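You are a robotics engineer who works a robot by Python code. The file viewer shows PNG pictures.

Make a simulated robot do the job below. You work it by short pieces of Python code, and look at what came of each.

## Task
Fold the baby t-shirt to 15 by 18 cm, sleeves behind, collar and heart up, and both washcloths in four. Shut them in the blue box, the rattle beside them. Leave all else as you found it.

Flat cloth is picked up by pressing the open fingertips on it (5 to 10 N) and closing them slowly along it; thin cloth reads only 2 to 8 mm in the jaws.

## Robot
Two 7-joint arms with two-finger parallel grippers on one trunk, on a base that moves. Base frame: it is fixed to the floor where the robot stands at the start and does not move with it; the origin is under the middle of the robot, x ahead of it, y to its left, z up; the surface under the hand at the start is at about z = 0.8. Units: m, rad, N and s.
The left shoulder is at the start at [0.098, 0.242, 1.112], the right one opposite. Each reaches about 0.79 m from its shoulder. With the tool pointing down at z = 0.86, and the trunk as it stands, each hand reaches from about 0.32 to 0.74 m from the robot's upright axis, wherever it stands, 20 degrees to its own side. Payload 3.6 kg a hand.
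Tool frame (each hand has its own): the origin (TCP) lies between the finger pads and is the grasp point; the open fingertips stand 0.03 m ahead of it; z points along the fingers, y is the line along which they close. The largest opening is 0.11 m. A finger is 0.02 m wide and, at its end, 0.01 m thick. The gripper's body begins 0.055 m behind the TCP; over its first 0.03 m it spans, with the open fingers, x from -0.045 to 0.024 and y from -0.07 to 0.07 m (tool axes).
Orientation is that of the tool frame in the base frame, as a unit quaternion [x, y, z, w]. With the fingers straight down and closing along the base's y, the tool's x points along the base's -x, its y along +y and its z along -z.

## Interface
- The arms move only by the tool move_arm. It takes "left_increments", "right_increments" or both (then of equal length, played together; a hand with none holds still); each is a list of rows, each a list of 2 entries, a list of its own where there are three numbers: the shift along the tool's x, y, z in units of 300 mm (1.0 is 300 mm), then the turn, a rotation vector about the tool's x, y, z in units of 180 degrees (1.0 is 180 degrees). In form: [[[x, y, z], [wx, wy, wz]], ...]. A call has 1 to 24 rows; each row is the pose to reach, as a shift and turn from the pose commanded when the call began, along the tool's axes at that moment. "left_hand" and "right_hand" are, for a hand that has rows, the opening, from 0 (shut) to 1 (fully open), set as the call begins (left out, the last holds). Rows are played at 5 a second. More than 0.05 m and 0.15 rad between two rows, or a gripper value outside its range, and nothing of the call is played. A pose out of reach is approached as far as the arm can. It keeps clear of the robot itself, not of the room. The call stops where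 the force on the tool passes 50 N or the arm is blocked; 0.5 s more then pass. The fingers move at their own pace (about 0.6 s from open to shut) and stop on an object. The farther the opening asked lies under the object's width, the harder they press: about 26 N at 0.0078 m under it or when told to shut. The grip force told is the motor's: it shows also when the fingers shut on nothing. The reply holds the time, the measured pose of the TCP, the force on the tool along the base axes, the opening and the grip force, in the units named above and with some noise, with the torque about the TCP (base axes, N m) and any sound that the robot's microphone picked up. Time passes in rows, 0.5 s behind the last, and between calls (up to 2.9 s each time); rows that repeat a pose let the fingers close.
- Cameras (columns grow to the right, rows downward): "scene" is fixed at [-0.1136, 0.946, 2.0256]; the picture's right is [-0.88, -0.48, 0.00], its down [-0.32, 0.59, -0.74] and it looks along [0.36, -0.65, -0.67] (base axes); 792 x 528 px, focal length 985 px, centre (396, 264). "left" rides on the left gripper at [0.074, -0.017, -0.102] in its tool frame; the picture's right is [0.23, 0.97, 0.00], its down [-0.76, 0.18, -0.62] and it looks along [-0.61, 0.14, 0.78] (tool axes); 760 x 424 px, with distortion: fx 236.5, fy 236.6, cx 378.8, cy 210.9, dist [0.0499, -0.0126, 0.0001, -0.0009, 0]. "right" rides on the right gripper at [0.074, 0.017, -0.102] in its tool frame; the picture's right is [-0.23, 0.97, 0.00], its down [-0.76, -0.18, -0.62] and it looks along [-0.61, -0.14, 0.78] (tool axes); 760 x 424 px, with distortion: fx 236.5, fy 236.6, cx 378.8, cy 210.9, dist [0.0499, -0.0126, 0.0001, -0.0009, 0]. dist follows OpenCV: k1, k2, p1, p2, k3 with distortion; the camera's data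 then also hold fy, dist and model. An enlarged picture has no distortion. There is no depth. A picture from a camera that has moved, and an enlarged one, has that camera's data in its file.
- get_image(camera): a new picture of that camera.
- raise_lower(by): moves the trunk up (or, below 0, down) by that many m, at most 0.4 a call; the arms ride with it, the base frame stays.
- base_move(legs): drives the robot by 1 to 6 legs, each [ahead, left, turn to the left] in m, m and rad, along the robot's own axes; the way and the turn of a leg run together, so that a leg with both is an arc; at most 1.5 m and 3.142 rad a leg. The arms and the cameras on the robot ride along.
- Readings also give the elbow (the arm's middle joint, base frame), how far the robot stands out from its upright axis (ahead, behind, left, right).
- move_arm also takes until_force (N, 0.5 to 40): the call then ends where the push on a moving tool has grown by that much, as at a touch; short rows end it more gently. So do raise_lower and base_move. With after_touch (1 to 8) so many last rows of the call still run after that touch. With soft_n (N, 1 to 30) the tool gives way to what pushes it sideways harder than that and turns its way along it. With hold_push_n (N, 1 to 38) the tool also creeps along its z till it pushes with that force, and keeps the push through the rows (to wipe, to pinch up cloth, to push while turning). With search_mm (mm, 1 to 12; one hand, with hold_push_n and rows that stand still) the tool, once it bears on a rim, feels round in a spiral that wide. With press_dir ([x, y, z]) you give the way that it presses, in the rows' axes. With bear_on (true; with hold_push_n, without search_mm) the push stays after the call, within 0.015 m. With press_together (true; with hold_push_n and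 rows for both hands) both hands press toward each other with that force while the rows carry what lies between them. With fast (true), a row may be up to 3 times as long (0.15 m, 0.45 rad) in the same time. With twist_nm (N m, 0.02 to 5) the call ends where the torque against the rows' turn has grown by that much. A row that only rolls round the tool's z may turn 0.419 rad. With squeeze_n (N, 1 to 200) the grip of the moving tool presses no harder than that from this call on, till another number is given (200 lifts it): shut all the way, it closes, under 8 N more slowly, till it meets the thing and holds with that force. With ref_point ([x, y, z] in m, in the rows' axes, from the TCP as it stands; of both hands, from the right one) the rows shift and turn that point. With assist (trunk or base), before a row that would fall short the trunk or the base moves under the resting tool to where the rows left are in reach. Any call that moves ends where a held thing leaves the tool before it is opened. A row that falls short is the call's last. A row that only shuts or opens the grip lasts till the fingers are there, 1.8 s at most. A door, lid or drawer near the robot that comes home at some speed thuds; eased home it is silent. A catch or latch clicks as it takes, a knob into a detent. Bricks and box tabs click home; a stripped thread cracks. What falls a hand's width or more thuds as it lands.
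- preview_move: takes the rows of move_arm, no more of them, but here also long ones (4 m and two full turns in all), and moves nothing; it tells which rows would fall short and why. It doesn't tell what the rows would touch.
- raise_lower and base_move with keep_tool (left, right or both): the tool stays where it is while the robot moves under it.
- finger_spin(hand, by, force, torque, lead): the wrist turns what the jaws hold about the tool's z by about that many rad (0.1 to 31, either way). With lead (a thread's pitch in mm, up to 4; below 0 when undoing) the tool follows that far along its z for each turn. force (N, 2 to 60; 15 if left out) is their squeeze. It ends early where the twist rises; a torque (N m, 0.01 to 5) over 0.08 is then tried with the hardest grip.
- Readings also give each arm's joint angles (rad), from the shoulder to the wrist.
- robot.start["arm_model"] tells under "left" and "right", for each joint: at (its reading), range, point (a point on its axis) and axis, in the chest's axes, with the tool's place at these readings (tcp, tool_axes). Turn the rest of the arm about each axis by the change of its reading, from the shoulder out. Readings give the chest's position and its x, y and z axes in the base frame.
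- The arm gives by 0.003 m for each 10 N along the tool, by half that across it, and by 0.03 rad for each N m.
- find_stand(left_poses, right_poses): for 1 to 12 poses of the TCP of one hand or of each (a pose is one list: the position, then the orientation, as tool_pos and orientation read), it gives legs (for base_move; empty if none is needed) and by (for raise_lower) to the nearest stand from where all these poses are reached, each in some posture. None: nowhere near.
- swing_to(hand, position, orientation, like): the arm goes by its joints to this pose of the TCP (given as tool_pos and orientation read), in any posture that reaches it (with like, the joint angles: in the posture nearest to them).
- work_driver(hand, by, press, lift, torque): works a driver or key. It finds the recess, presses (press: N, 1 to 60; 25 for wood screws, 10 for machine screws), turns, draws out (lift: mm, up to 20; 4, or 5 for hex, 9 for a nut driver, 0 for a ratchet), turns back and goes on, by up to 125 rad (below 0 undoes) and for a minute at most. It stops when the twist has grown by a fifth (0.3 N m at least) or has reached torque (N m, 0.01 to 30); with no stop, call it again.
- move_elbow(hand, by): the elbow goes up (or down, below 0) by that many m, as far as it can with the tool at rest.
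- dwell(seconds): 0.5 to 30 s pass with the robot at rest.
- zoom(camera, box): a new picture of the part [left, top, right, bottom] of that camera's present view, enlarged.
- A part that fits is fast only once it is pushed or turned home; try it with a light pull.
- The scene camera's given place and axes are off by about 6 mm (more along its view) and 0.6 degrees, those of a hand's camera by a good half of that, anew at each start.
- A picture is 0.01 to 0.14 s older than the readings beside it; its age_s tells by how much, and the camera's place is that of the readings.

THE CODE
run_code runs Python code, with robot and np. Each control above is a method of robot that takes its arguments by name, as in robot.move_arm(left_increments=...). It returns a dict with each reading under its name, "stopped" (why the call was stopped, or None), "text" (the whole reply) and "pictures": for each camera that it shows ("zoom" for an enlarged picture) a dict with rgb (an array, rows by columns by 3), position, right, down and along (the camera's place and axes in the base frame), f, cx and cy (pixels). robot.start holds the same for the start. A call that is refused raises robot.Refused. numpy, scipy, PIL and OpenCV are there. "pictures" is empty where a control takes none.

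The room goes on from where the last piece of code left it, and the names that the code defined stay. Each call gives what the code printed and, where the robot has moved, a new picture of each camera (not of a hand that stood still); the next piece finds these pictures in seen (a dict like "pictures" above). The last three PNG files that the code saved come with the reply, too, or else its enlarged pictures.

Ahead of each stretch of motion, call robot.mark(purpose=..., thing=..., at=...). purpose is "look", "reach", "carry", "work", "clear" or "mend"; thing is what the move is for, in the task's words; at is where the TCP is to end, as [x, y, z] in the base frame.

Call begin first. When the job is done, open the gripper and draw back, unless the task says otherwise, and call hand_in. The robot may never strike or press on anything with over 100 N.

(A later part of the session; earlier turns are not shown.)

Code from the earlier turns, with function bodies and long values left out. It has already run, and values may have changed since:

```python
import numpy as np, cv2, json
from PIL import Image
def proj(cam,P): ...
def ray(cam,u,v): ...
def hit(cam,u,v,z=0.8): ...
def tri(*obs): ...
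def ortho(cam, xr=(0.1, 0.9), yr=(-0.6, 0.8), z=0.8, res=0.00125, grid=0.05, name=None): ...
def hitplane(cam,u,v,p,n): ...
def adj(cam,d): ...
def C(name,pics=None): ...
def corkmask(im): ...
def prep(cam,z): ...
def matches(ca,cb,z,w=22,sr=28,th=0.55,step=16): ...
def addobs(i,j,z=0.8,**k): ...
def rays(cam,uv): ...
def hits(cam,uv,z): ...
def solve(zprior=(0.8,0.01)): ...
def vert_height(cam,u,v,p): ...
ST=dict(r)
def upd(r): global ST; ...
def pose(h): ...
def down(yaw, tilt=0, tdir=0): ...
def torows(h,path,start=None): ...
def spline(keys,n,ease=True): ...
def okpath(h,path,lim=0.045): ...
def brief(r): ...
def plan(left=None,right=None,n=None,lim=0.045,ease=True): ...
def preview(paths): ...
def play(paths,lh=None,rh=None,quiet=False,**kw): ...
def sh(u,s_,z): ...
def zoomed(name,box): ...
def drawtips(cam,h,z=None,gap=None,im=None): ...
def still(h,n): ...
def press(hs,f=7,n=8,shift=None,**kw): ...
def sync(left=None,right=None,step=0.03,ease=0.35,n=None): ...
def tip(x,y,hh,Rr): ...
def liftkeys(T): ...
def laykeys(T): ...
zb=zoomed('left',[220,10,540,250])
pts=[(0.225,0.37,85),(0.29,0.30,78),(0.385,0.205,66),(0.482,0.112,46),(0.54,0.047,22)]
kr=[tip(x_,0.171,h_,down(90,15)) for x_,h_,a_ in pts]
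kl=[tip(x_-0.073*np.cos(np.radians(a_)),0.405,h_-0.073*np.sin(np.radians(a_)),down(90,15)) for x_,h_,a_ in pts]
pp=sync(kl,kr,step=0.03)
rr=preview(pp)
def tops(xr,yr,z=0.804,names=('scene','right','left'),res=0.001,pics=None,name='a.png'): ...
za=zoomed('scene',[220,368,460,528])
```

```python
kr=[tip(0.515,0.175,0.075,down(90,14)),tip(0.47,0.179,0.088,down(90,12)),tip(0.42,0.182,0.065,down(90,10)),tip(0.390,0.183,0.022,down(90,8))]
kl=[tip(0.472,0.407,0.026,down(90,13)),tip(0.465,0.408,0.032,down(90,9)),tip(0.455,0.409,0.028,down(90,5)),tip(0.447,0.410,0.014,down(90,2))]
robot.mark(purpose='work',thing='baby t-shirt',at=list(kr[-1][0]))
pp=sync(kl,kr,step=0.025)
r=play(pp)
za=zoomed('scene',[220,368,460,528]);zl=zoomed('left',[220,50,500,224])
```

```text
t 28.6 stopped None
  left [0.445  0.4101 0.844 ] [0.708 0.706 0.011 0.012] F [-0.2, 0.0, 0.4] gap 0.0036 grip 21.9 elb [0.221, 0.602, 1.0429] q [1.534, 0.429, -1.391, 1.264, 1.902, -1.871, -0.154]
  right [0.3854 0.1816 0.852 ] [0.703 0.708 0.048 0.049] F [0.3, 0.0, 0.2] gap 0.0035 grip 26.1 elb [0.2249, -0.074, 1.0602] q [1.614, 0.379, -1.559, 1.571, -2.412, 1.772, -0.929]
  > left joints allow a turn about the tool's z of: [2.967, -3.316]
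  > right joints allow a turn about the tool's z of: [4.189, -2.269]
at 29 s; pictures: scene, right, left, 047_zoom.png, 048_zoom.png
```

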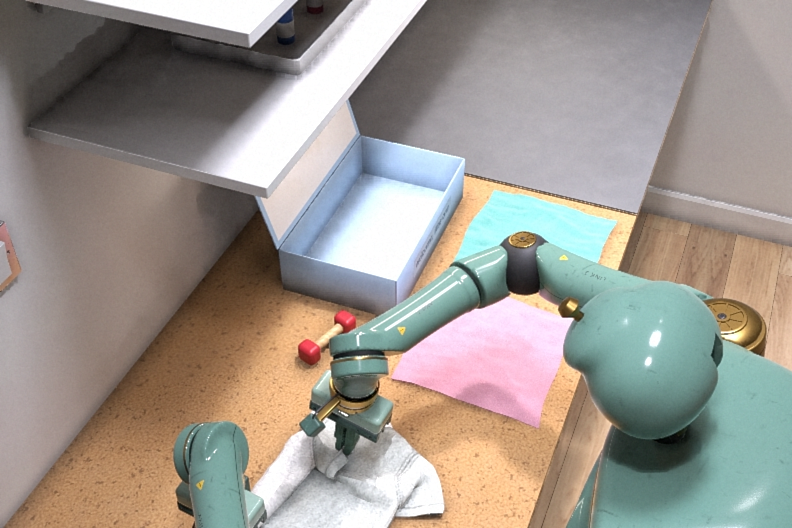

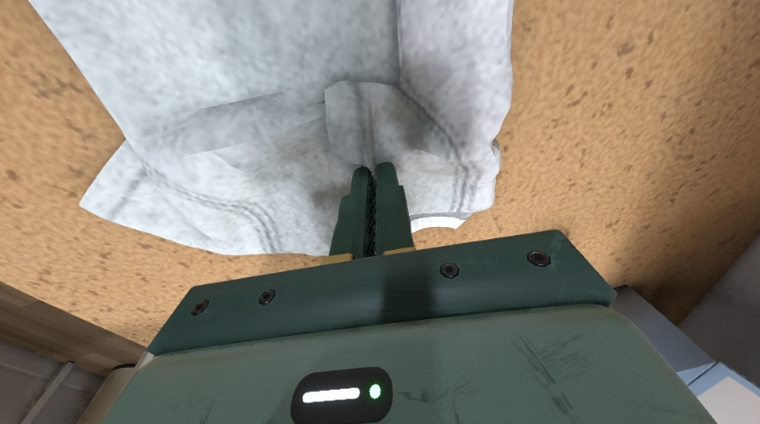

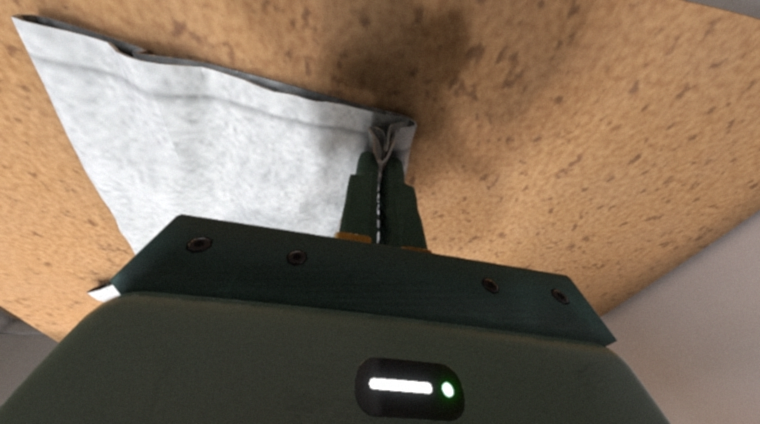

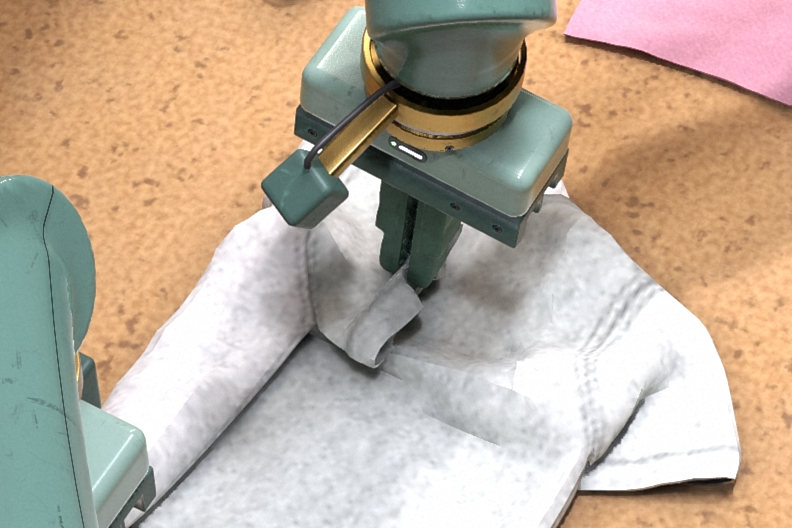

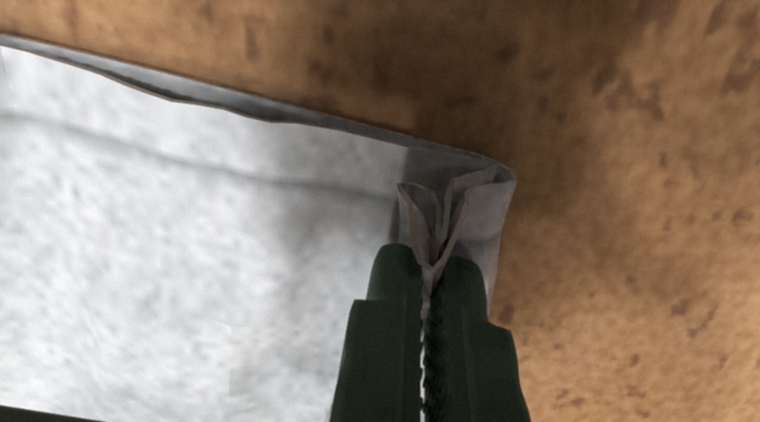

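```python
tops((0.12,0.62),(0.0,0.5),z=0.808)
Lc=C('left');print(hit(Lc,13,17,0.802),hit(Lc,417,122,0.805))
Rc=C('right');print([hit(Rc,*uv,0.81) for uv in [(514,5),(511,90),(500,145),(494,205),(400,5),(402,80)]])
```

```text
[0.2639 0.441  0.802 ] [0.4564 0.4388 0.805 ]
[array([0.4761, 0.2463, 0.81  ]), array([0.4802, 0.2074, 0.81  ]), array([0.4773, 0.1737, 0.81  ]), array([0.4777, 0.1211, 0.81  ]), array([0.4212, 0.2587, 0.81  ]), array([0.4174, 0.2287, 0.81  ])]
at 29 s; pictures: a.png
```

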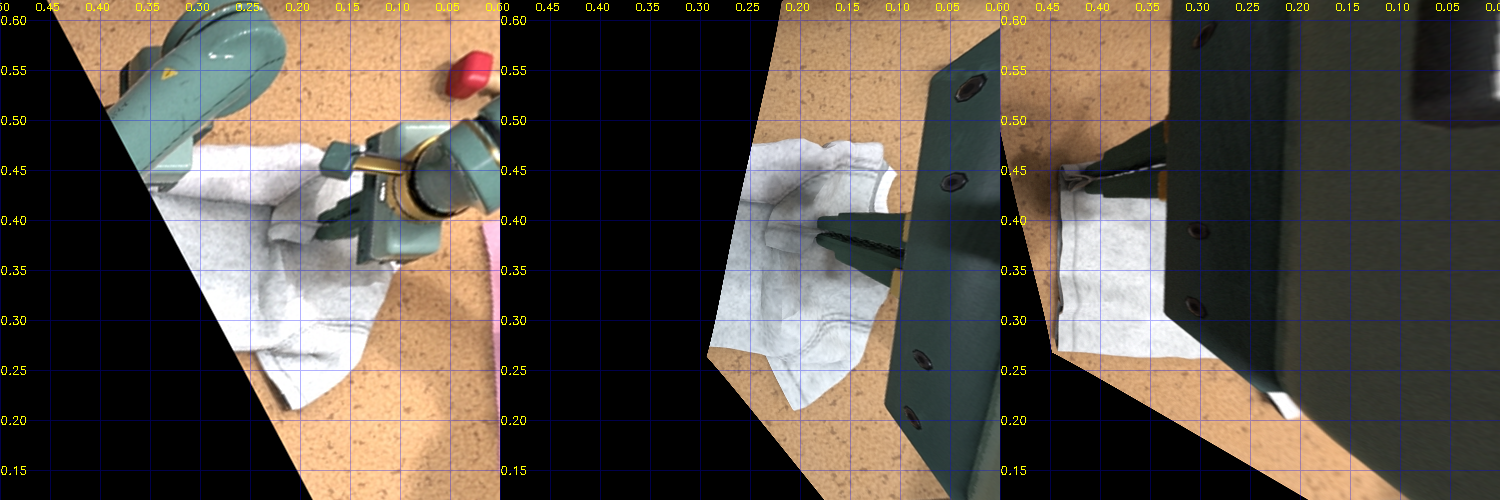

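```python
robot.mark(purpose='clear',thing='baby t-shirt',at=[0.31,0.21,0.95])
pl,Rl=pose('left');pr,Rr_=pose('right')
pp={'left':[(pl+[0.002*i,0,0.001*i],Rl) for i in range(1,4)],'right':[(pr+[0,0,0.001*i],Rr_) for i in range(1,4)]}
r=play(pp,lh=0.034,rh=0.038)
kl=[(pl+[0.004,0,0.045],down(90)),(np.array([0.40,0.415,0.94]),down(90)),(np.array([0.33,0.42,0.95]),down(90))]
kr=[(pr+[-0.004,0,0.045],down(90,4)),(np.array([0.345,0.195,0.94]),down(90)),(np.array([0.29,0.205,0.95]),down(90))]
r=play(sync(kl,kr,step=0.04))
tops((0.12,0.62),(0.0,0.5),z=0.808)
```

```text
t 29.8 stopped None
  left [0.451  0.4101 0.8473] [0.708 0.706 0.011 0.012] F [0.2, -0.1, 0.1] gap 0.0337 grip 0.1 elb [0.2228, 0.5969, 1.045] q [1.543, 0.414, -1.386, 1.227, 1.906, -1.878, -0.173]
  right [0.386  0.1819 0.8547] [0.704 0.707 0.048 0.049] F [-0.1, 0.0, 0.2] gap 0.0375 grip 0.1 elb [0.2249, -0.0731, 1.062] q [1.621, 0.377, -1.557, 1.569, -2.407, 1.775, -0.932]
  > left joints allow a turn about the tool's z of: [2.793, -3.316]
  > right joints allow a turn about the tool's z of: [4.189, -2.269]
t 31.6 stopped None
  left [0.3303 0.4204 0.949 ] [ 0.706  0.708 -0.002  0.   ] F [0.1, 0.0, 0.1] gap 0.0337 grip 0.1 elb [0.193, 0.675, 1.1119] q [1.778, 0.691, -1.468, 1.862, 2.276, -2.042, 0.297]
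  right [0.2898 0.2054 0.9502] [0.708 0.707 0.    0.   ] F [0.2, -0.2, -0.3] gap 0.0375 grip 0.0 elb [0.2281, -0.076, 1.1109] q [1.775, 0.387, -1.463, 1.854, -2.25, 2.058, -0.805]
  > left joints allow a turn about the tool's z of: [3.84, -3.316]
  > right joints allow a turn about the tool's z of: [4.189, -2.269]
at 32 s; pictures: scene, right, left, a.png
```

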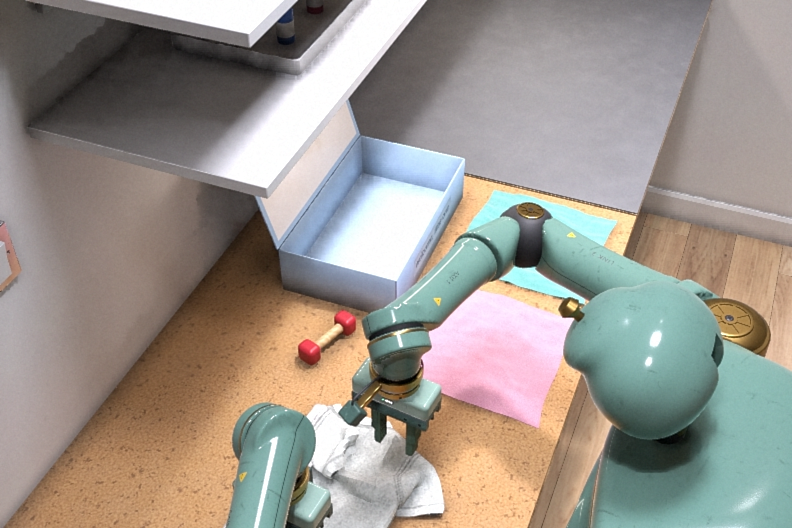

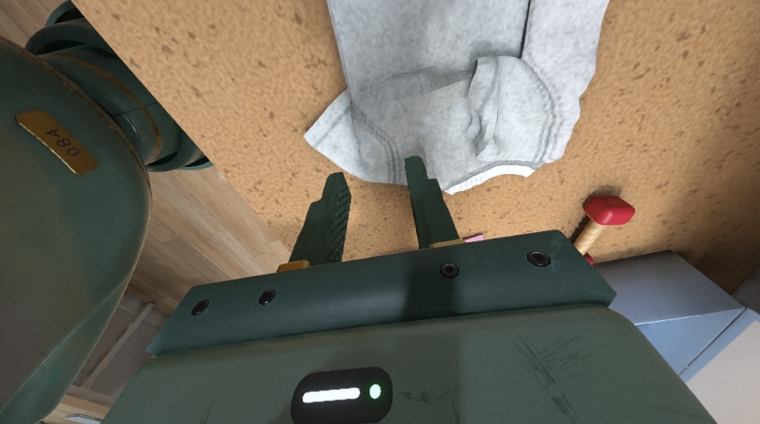

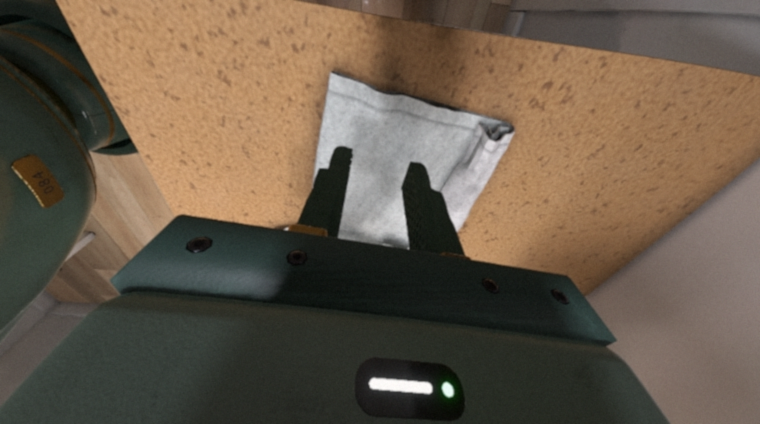

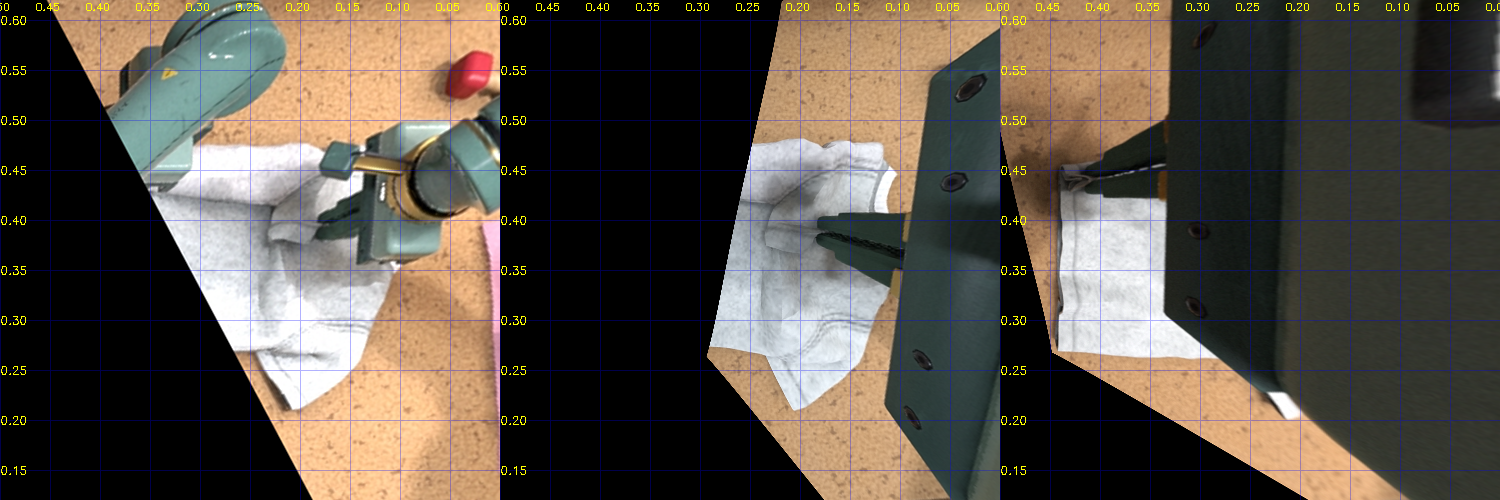

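```python
def fresh():
    return {n:robot.get_image(camera=n)['pictures'][n] for n in('scene','left','right')}
tops((0.15,0.55),(0.05,0.5),z=0.806)
zl=zoomed('left',[300,60,540,194]);zr=zoomed('right',[290,20,610,198])
Image.fromarray(np.vstack([zl['rgb'],zr['rgb']])).save('b.png')
za=zoomed('scene',[270,388,480,528]);Image.fromarray(za['rgb']).save('c.png')
```

```text
at 32 s; pictures: a.png, b.png, c.png
```

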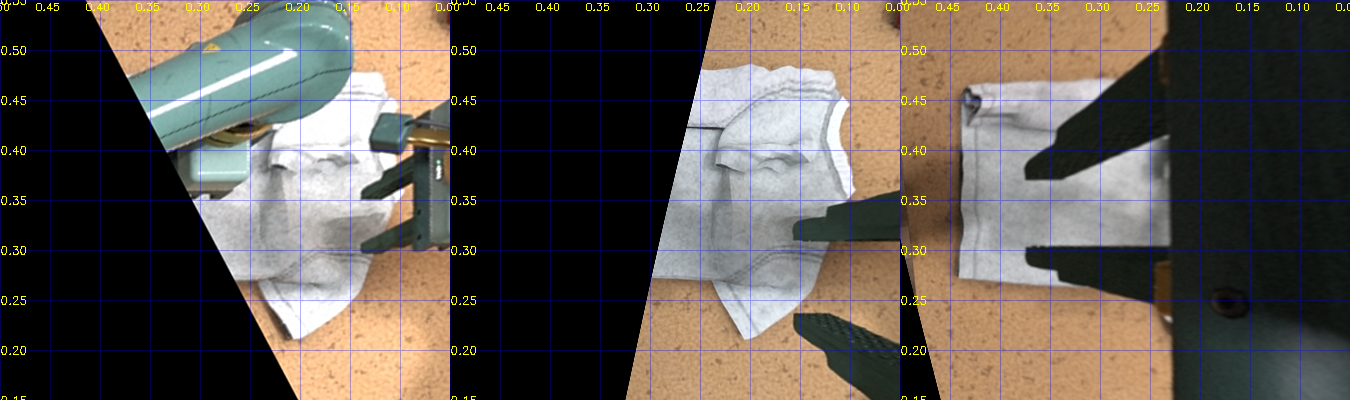

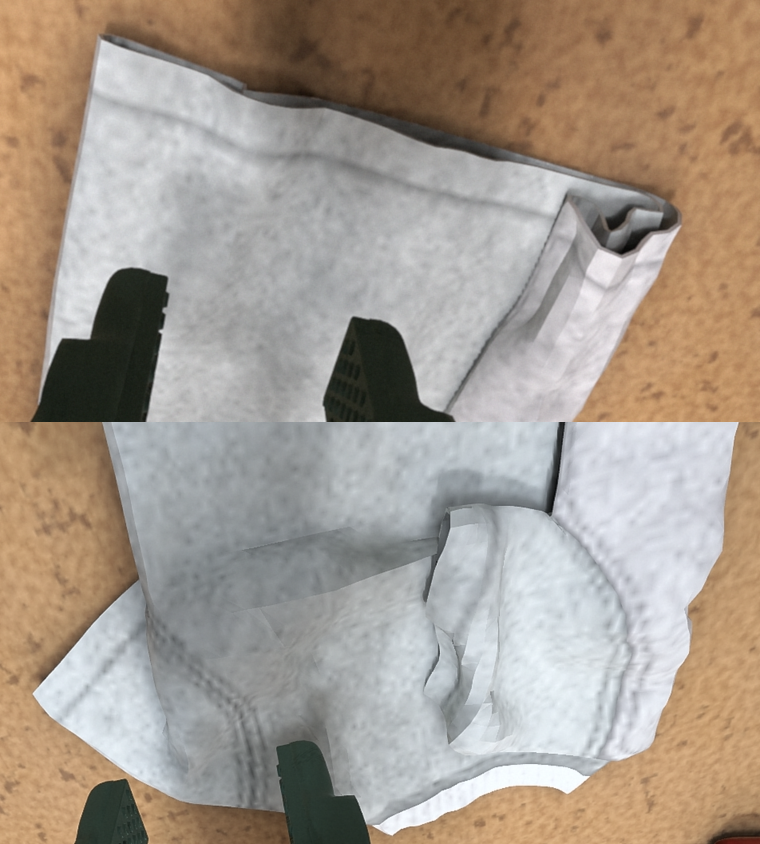

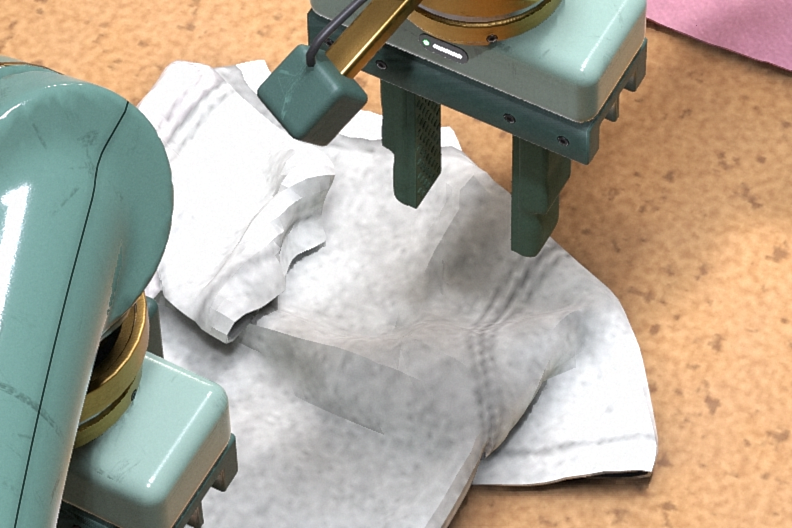

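```python
gl=np.array([0.296,0.423,0.842]);gr=np.array([0.234,0.196,0.843])
robot.mark(purpose='reach',thing='baby t-shirt',at=list(gr))
r=play(sync([(gl+[0.004,0,0.035],down(90)),(gl,down(90))],[(gr+[0.006,0,0.035],down(90)),(gr,down(90))],step=0.035),lh=0.034,rh=0.034)
FOFF={'left':-0.007,'right':0.001}
def drawtips(cam,h,z=None,gap=None,im=None):
    im=np.ascontiguousarray(cam['rgb'].copy()) if im is None else im
    p,Rr=pose(h);g=(gap or ST[h+'_finger_gap'])/2
    for sg in(-1,1):
        q=p+Rr.apply(np.array([[-0.009,sg*g,0.03],[0.009,sg*g,0.03],[0.009,sg*(g+0.009),0.03],[-0.009,sg*(g+0.009),0.03]])+[0,FOFF[h],0])
        cv2.polylines(im,[proj(cam,q).round().astype(np.int32)],True,(0,255,0),1)
        if z is not None:
            q[:,2]=z;cv2.polylines(im,[proj(cam,q).round().astype(np.int32)],True,(255,0,0),1)
    return im
def closeups(z=None,hs=('left','right'),name='a.png'):
    global ZC
    ZC={h:zoomed(h,[260,90,500,224]) for h in hs}
    Image.fromarray(np.vstack([drawtips(ZC[h],h,z) if z else ZC[h]['rgb'] for h in hs])).save(name)
closeups(0.802)
```

```text
t 33.0 stopped None
  left [0.2956 0.4228 0.8422] [0.707 0.707 0.002 0.001] F [0.0, -0.1, 0.2] gap 0.0337 grip 0.1 elb [0.1769, 0.6871, 1.047] q [1.524, 0.738, -1.504, 1.984, 1.937, -1.874, 0.279]
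  right [0.2345 0.1961 0.8427] [ 0.708  0.706 -0.002  0.001] F [0.1, -0.1, 0.1] gap 0.0344 grip 0.0 elb [0.2141, -0.092, 1.038] q [1.541, 0.442, -1.571, 2.051, -2.445, 1.927, -0.593]
  > left joints allow a turn about the tool's z of: [3.665, -2.793]
  > right joints allow a turn about the tool's z of: [3.84, -2.793]
at 33 s; pictures: scene, right, left, a.png
```

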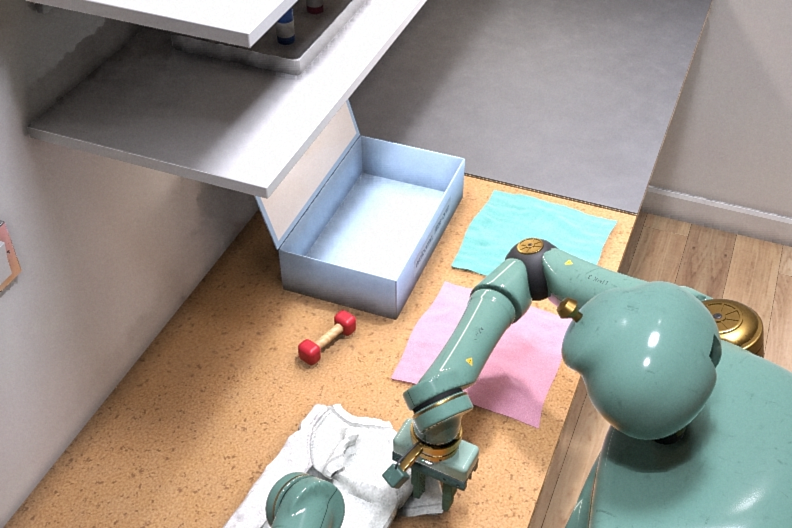

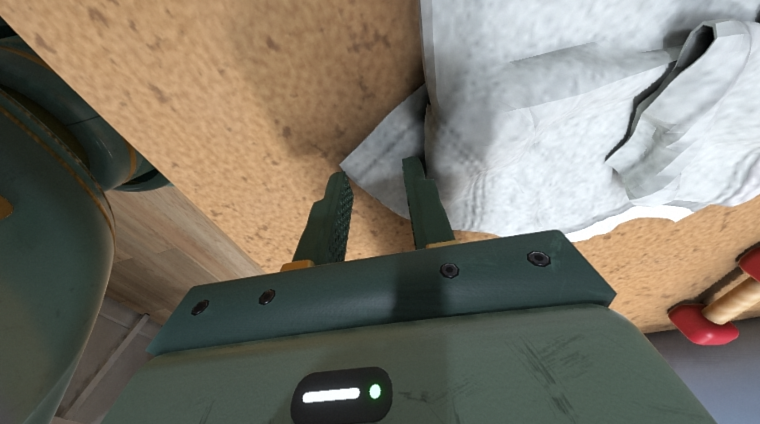

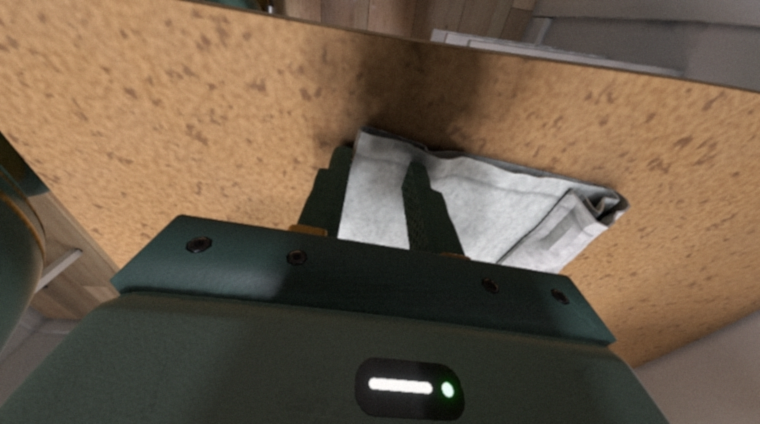

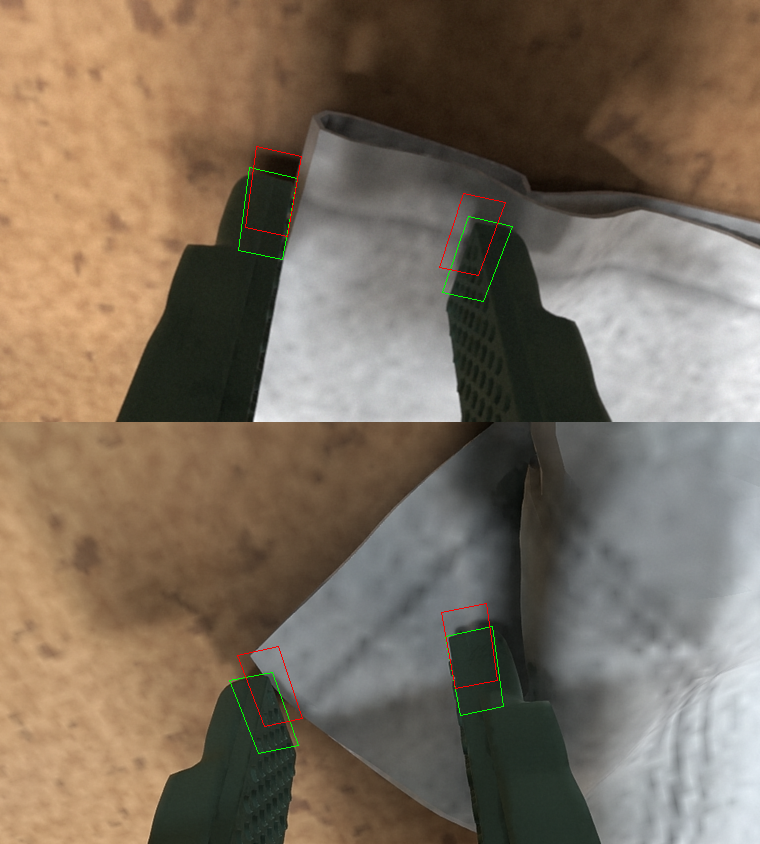

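```python
robot.mark(purpose='reach',thing='baby t-shirt',at=[0.234,0.199,0.832])
r=press(['left','right'],7,8,shift={'left':[0.002,0,0],'right':[0.0,0.003,0]})
if min(ST['left_wrist_force'][2],ST['right_wrist_force'][2])<4.5: r=press(['left','right'],7,3)
r=press(['left','right'],7,8,left_hand=0.0,right_hand=0.0,squeeze_n=7.5)
closeups()
```

```text
t 34.7 stopped None
  left [0.298  0.4225 0.8297] [0.707 0.707 0.002 0.001] F [-0.4, 0.0, 2.0] gap 0.0336 grip 0.1 elb [0.1758, 0.6849, 1.0391] q [1.494, 0.73, -1.506, 1.962, 1.899, -1.855, 0.257]
  right [0.2338 0.199  0.8315] [ 0.707  0.707 -0.001  0.001] F [-1.3, -0.3, 6.7] gap 0.0343 grip 0.1 elb [0.213, -0.0889, 1.032] q [1.52, 0.431, -1.588, 2.035, -2.463, 1.906, -0.585]
  > left joints allow a turn about the tool's z of: [3.665, -2.793]
  > right joints allow a turn about the tool's z of: [3.84, -2.793]
t 35.5 stopped None
  left [0.2977 0.4225 0.829 ] [0.707 0.707 0.002 0.001] F [-0.5, 0.1, 5.2] gap 0.0336 grip 0.1 elb [0.1759, 0.685, 1.0381] q [1.491, 0.73, -1.506, 1.96, 1.894, -1.854, 0.255]
  right [0.2337 0.1991 0.8314] [0.707 0.707 0.    0.001] F [-1.0, -1.3, 9.7] gap 0.0344 grip 0.0 elb [0.213, -0.0891, 1.031] q [1.52, 0.431, -1.588, 2.033, -2.464, 1.906, -0.585]
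  > left joints allow a turn about the tool's z of: [3.316, -2.793]
  > right joints allow a turn about the tool's z of: [3.84, -2.793]
t 40.1 stopped None
  left [0.2983 0.4225 0.8288] [0.707 0.708 0.004 0.004] F [0.4, 0.9, 7.9] gap 0.0042 grip 8.4 elb [0.1759, 0.685, 1.0381] q [1.491, 0.73, -1.506, 1.963, 1.887, -1.85, 0.257]
  right [0.2336 0.1993 0.8317] [0.706 0.708 0.003 0.004] F [1.1, 0.7, 6.3] gap 0.0036 grip 9.1 elb [0.2141, -0.0892, 1.0319] q [1.524, 0.431, -1.593, 2.042, -2.471, 1.902, -0.578]
  > left joints allow a turn about the tool's z of: [3.316, -2.793]
  > right joints allow a turn about the tool's z of: [3.84, -2.793]
at 40 s; pictures: scene, right, left, a.png
```

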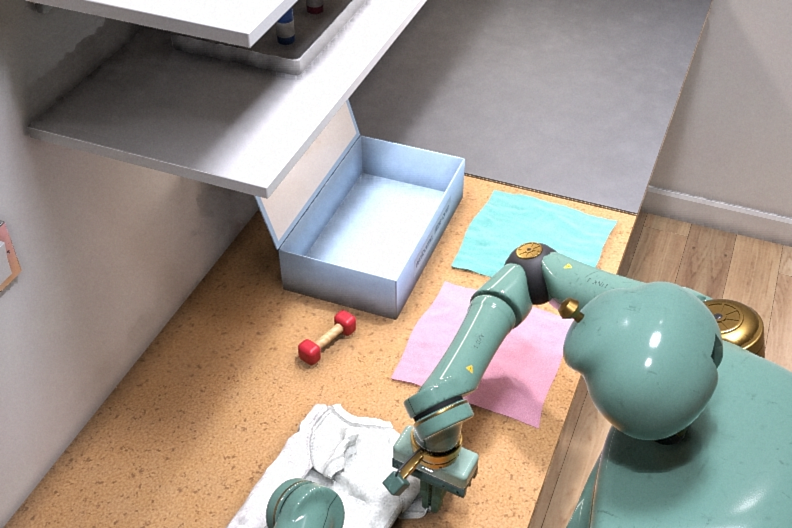

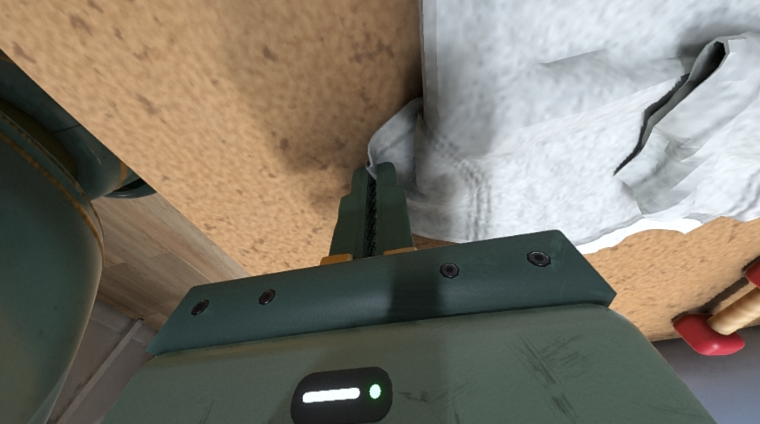

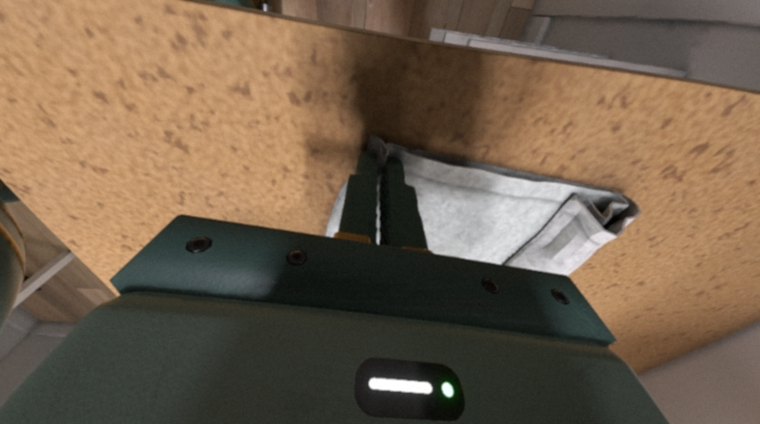

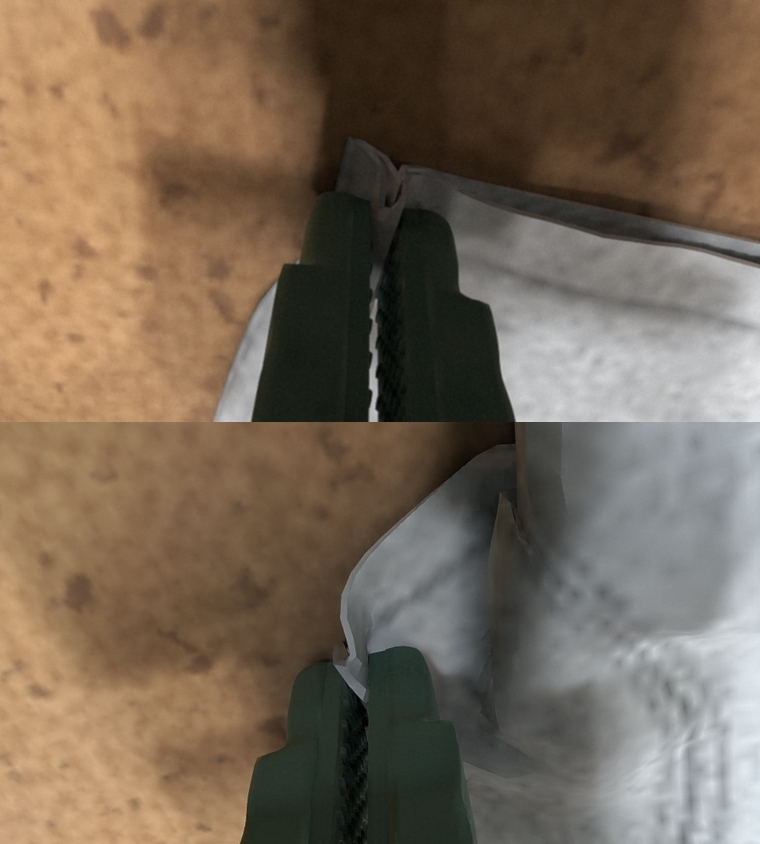

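```python
tops((0.15,0.55),(0.05,0.5),z=0.806)
Lc=C('left');print([hit(Lc,*uv,0.805) for uv in [(638,208),(610,240),(570,274),(578,194),(400,147)]])
zl=zoomed('left',[340,120,660,300]);Image.fromarray(zl['rgb']).save('b.png')
```

```text
[array([0.4678, 0.4339, 0.805 ]), array([0.4752, 0.4041, 0.805 ]), array([0.477 , 0.3612, 0.805 ]), array([0.4214, 0.4349, 0.805 ]), array([0.3003, 0.4404, 0.805 ])]
at 40 s; pictures: a.png, b.png
```

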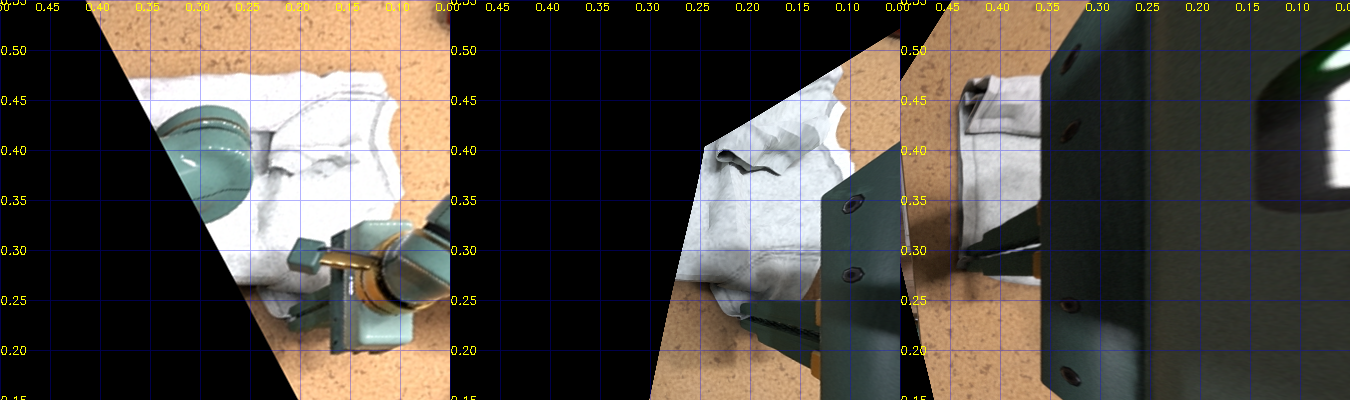

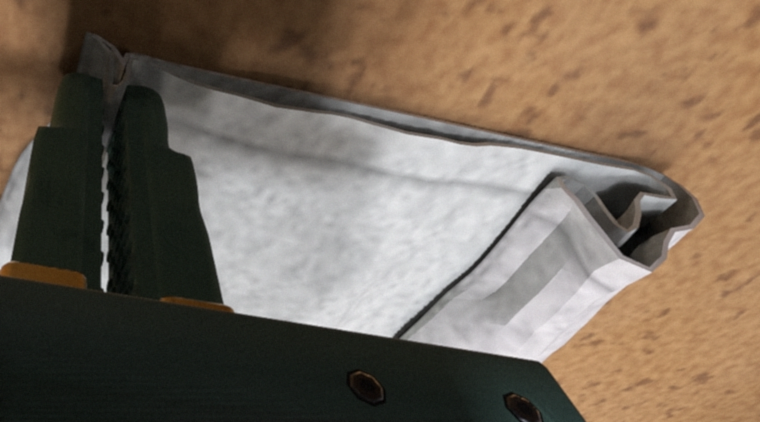

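```python
kr=[tip(0.228,0.194,0.03,down(90,3)),tip(0.26,0.191,0.078,down(90,0)),tip(0.32,0.190,0.10,down(90,-5)),tip(0.39,0.190,0.082,down(90,-11)),tip(0.436,0.190,0.032,down(90,-15))]
kl=[tip(0.300,0.423,0.012,down(90,0)),tip(0.311,0.423,0.026,down(90,-8)),tip(0.33,0.423,0.034,down(90,-17)),tip(0.352,0.423,0.03,down(90,-26)),tip(0.368,0.423,0.018,down(90,-33))]
robot.mark(purpose='work',thing='baby t-shirt',at=list(kr[-1][0]))
pp=sync(kl,kr,step=0.025)
rr=preview(pp)
if 'every row' in rr['text']:
    r=play(pp,lh=0,rh=0,squeeze_n=20)
    F=fresh();tops((0.15,0.55),(0.05,0.5),z=0.808,pics=F);closeups(name='b.png')
```

```text
17 every row is in reach
t 43.9 stopped None
  left [0.3845 0.4227 0.8398] [ 0.677  0.677 -0.204 -0.203] F [0.0, 0.1, -0.2] gap 0.0035 grip 25.7 elb [0.237, 0.5551, 1.056] q [1.618, 0.278, -1.634, 0.846, 2.733, -2.372, -0.079]
  right [0.4444 0.1887 0.8561] [ 0.703  0.699 -0.094 -0.096] F [0.2, 0.3, -0.3] gap 0.0029 grip 25.9 elb [0.2389, 0.0572, 1.079] q [1.702, -0.042, -1.703, 0.541, -2.033, 2.026, -1.669]
  > left joints allow a turn about the tool's z of: [3.316, -3.142]
  > right joints allow a turn about the tool's z of: [4.887, -1.222]
at 45 s; pictures: scene, right, left, a.png, b.png
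```

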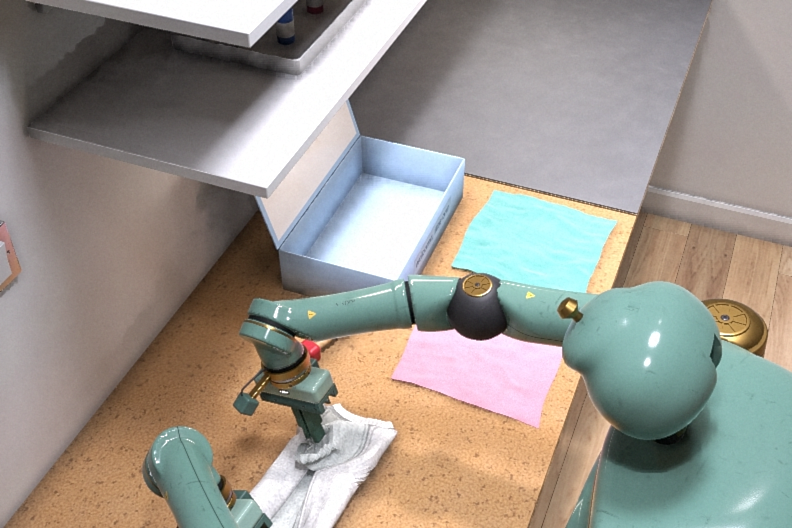

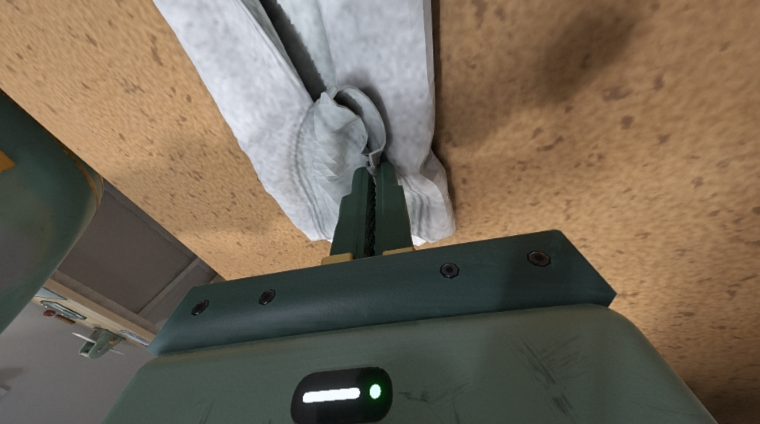

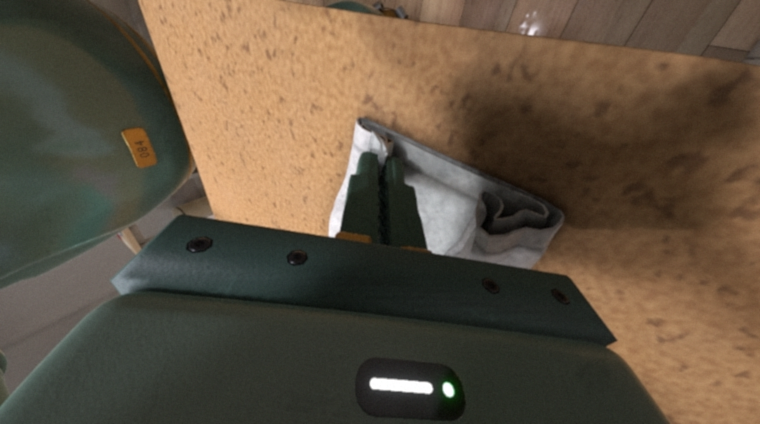

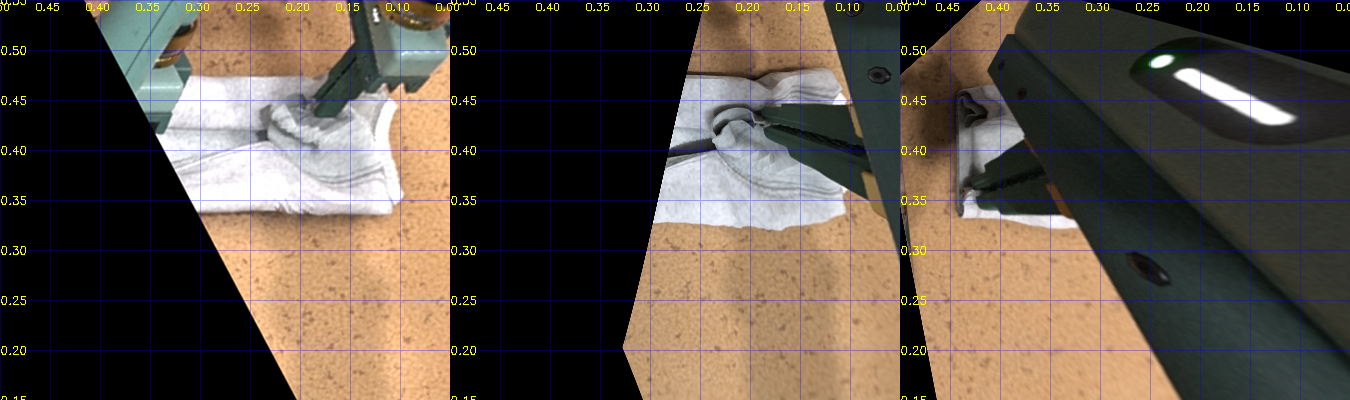

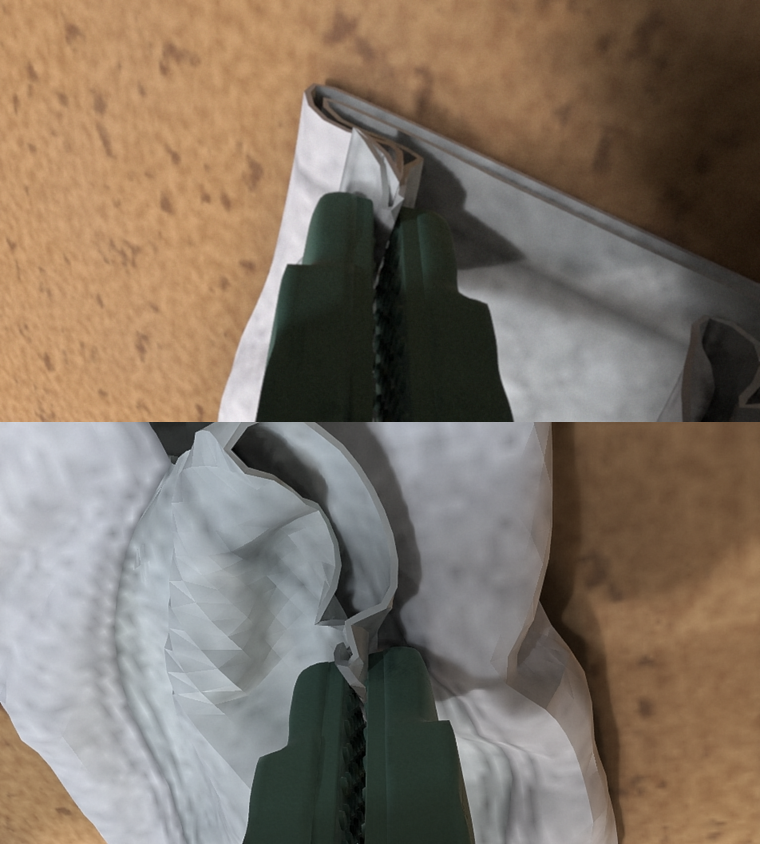

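```python
robot.mark(purpose='clear',thing='baby t-shirt',at=[0.36,0.12,0.97])
pl,Rl=pose('left');pr,Rr_=pose('right')
pp={'left':[(pl+[0.001*i,0,0.0015*i],Rl) for i in range(1,3)],'right':[(pr+[0,0,0.001*i],Rr_) for i in range(1,3)]}
r=play(pp,lh=0.022,rh=0.028,quiet=True)
kl=[(pl+[0.022,0,0.04],down(90,-28)),(np.array([0.40,0.425,0.93]),down(90,-12)),(np.array([0.395,0.43,0.96]),down(90))]
kr=[(pr+[0.008,0,0.04],down(90,-12)),(np.array([0.43,0.17,0.945]),down(90,-5)),(np.array([0.39,0.14,0.97]),down(90))]
r=play(sync(kl,kr,step=0.04))
F=fresh();tops((0.25,0.55),(0.05,0.5),z=0.812,pics=F)
zl=zoomed('left',[250,60,550,228]);za=zoomed('scene',[220,388,430,528]);Image.fromarray(np.vstack([zl['rgb'],za['rgb'][:,16:776]])).save('b.png')
```

```text
t 48.1 stopped None
  left [0.3952 0.4298 0.9601] [ 0.708  0.707 -0.001  0.001] F [0.1, -0.2, 0.1] gap 0.0225 grip 0.0 elb [0.2079, 0.6502, 1.1201] q [1.808, 0.599, -1.475, 1.559, 2.281, -2.063, 0.093]
  right [0.3903 0.1398 0.9698] [ 0.706  0.708 -0.001  0.002] F [0.2, 0.1, 0.0] gap 0.0279 grip 0.0 elb [0.221, -0.0939, 1.139] q [1.88, 0.449, -1.548, 1.503, -2.164, 2.009, -1.19]
  > left joints allow a turn about the tool's z of: [3.491, -3.491]
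  > right joints allow a turn about the tool's z of: [4.538, -1.92]
at 48 s; pictures: scene, right, left, a.png, b.png
```

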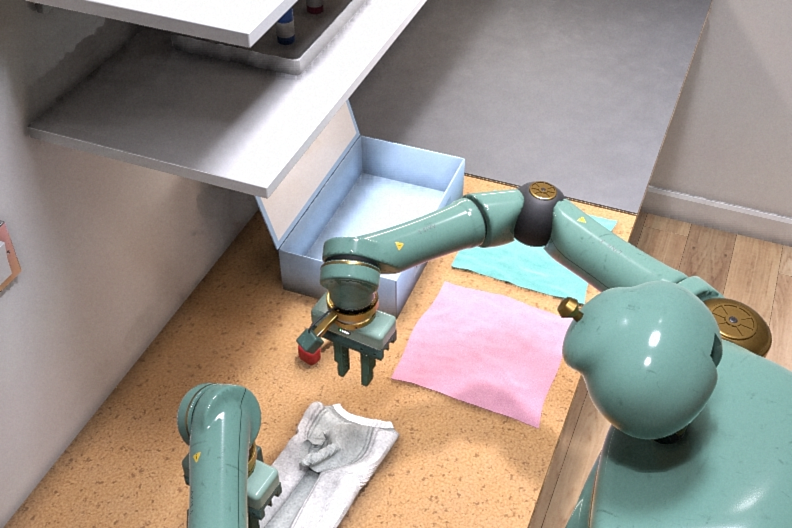

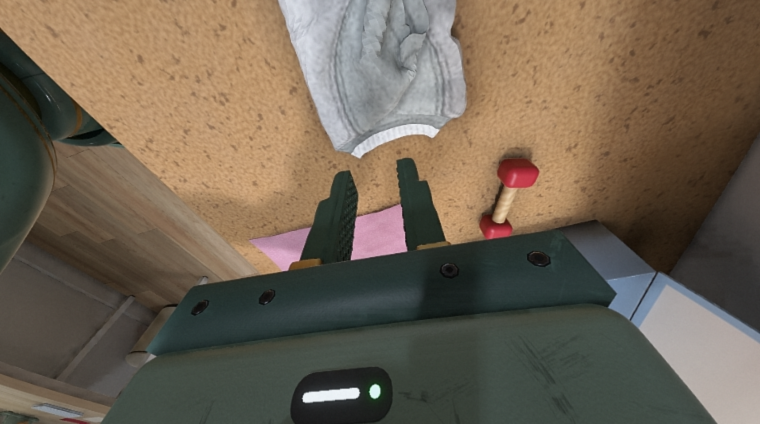

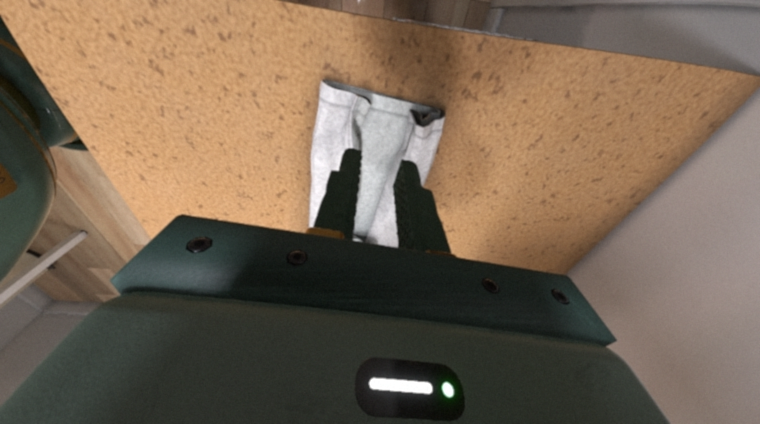

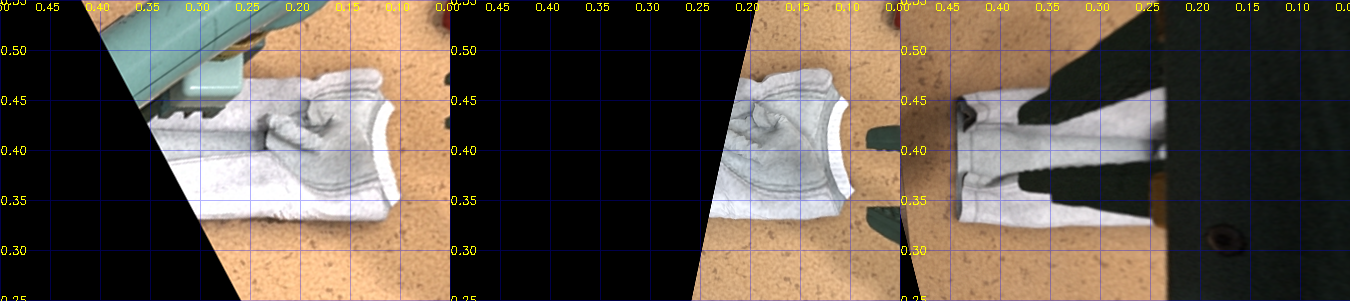

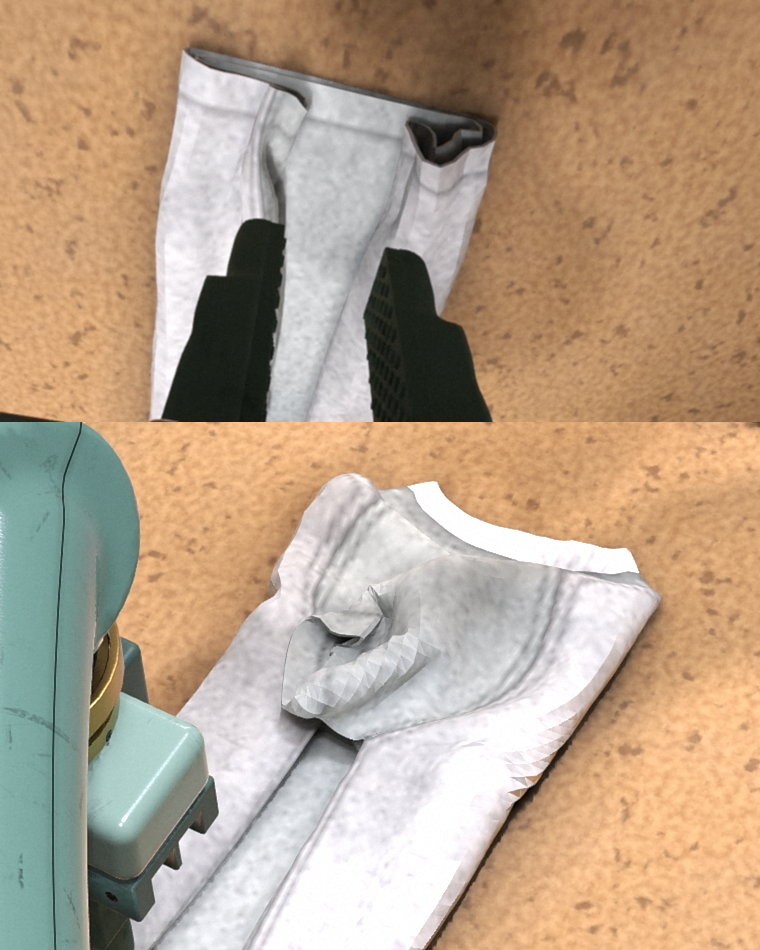

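```python
robot.mark(purpose='reach',thing='baby t-shirt',at=[0.402,0.43,0.845])
r=upd(robot.base_move(legs=[[0.105,-0.11,0.01]],keep_tool='left'));brief(r);print(r['robot x, y, heading'])
gl=np.array([0.402,0.424,0.843])
pp=sync([(gl+[0,0,0.04],down(170)),(gl,down(180))],[(np.array([0.42,-0.10,0.98]),down(150)),(np.array([0.39,-0.14,0.98]),down(160))],step=0.04)
rr=preview(pp)
```

```text
t 51.8 stopped None
  left [0.3935 0.4288 0.9597] [ 0.708  0.707 -0.001  0.001] F [-0.1, 0.1, 0.0] gap 0.0225 grip 0.1 elb [0.209, 0.6499, 1.1189] q [1.81, 1.068, -1.468, 2.046, 2.328, -2.059, 0.099]
  right [0.4939 0.0345 0.9708] [ 0.702  0.712 -0.001  0.001] F [0.2, 0.0, 0.1] gap 0.0279 grip 0.1 elb [0.328, -0.202, 1.14] q [1.881, 0.447, -1.55, 1.501, -2.162, 2.009, -1.192]
[-0.0649, 0.1446, 0.001]
15 every row is in reach
at 52 s; pictures: scene, right
```

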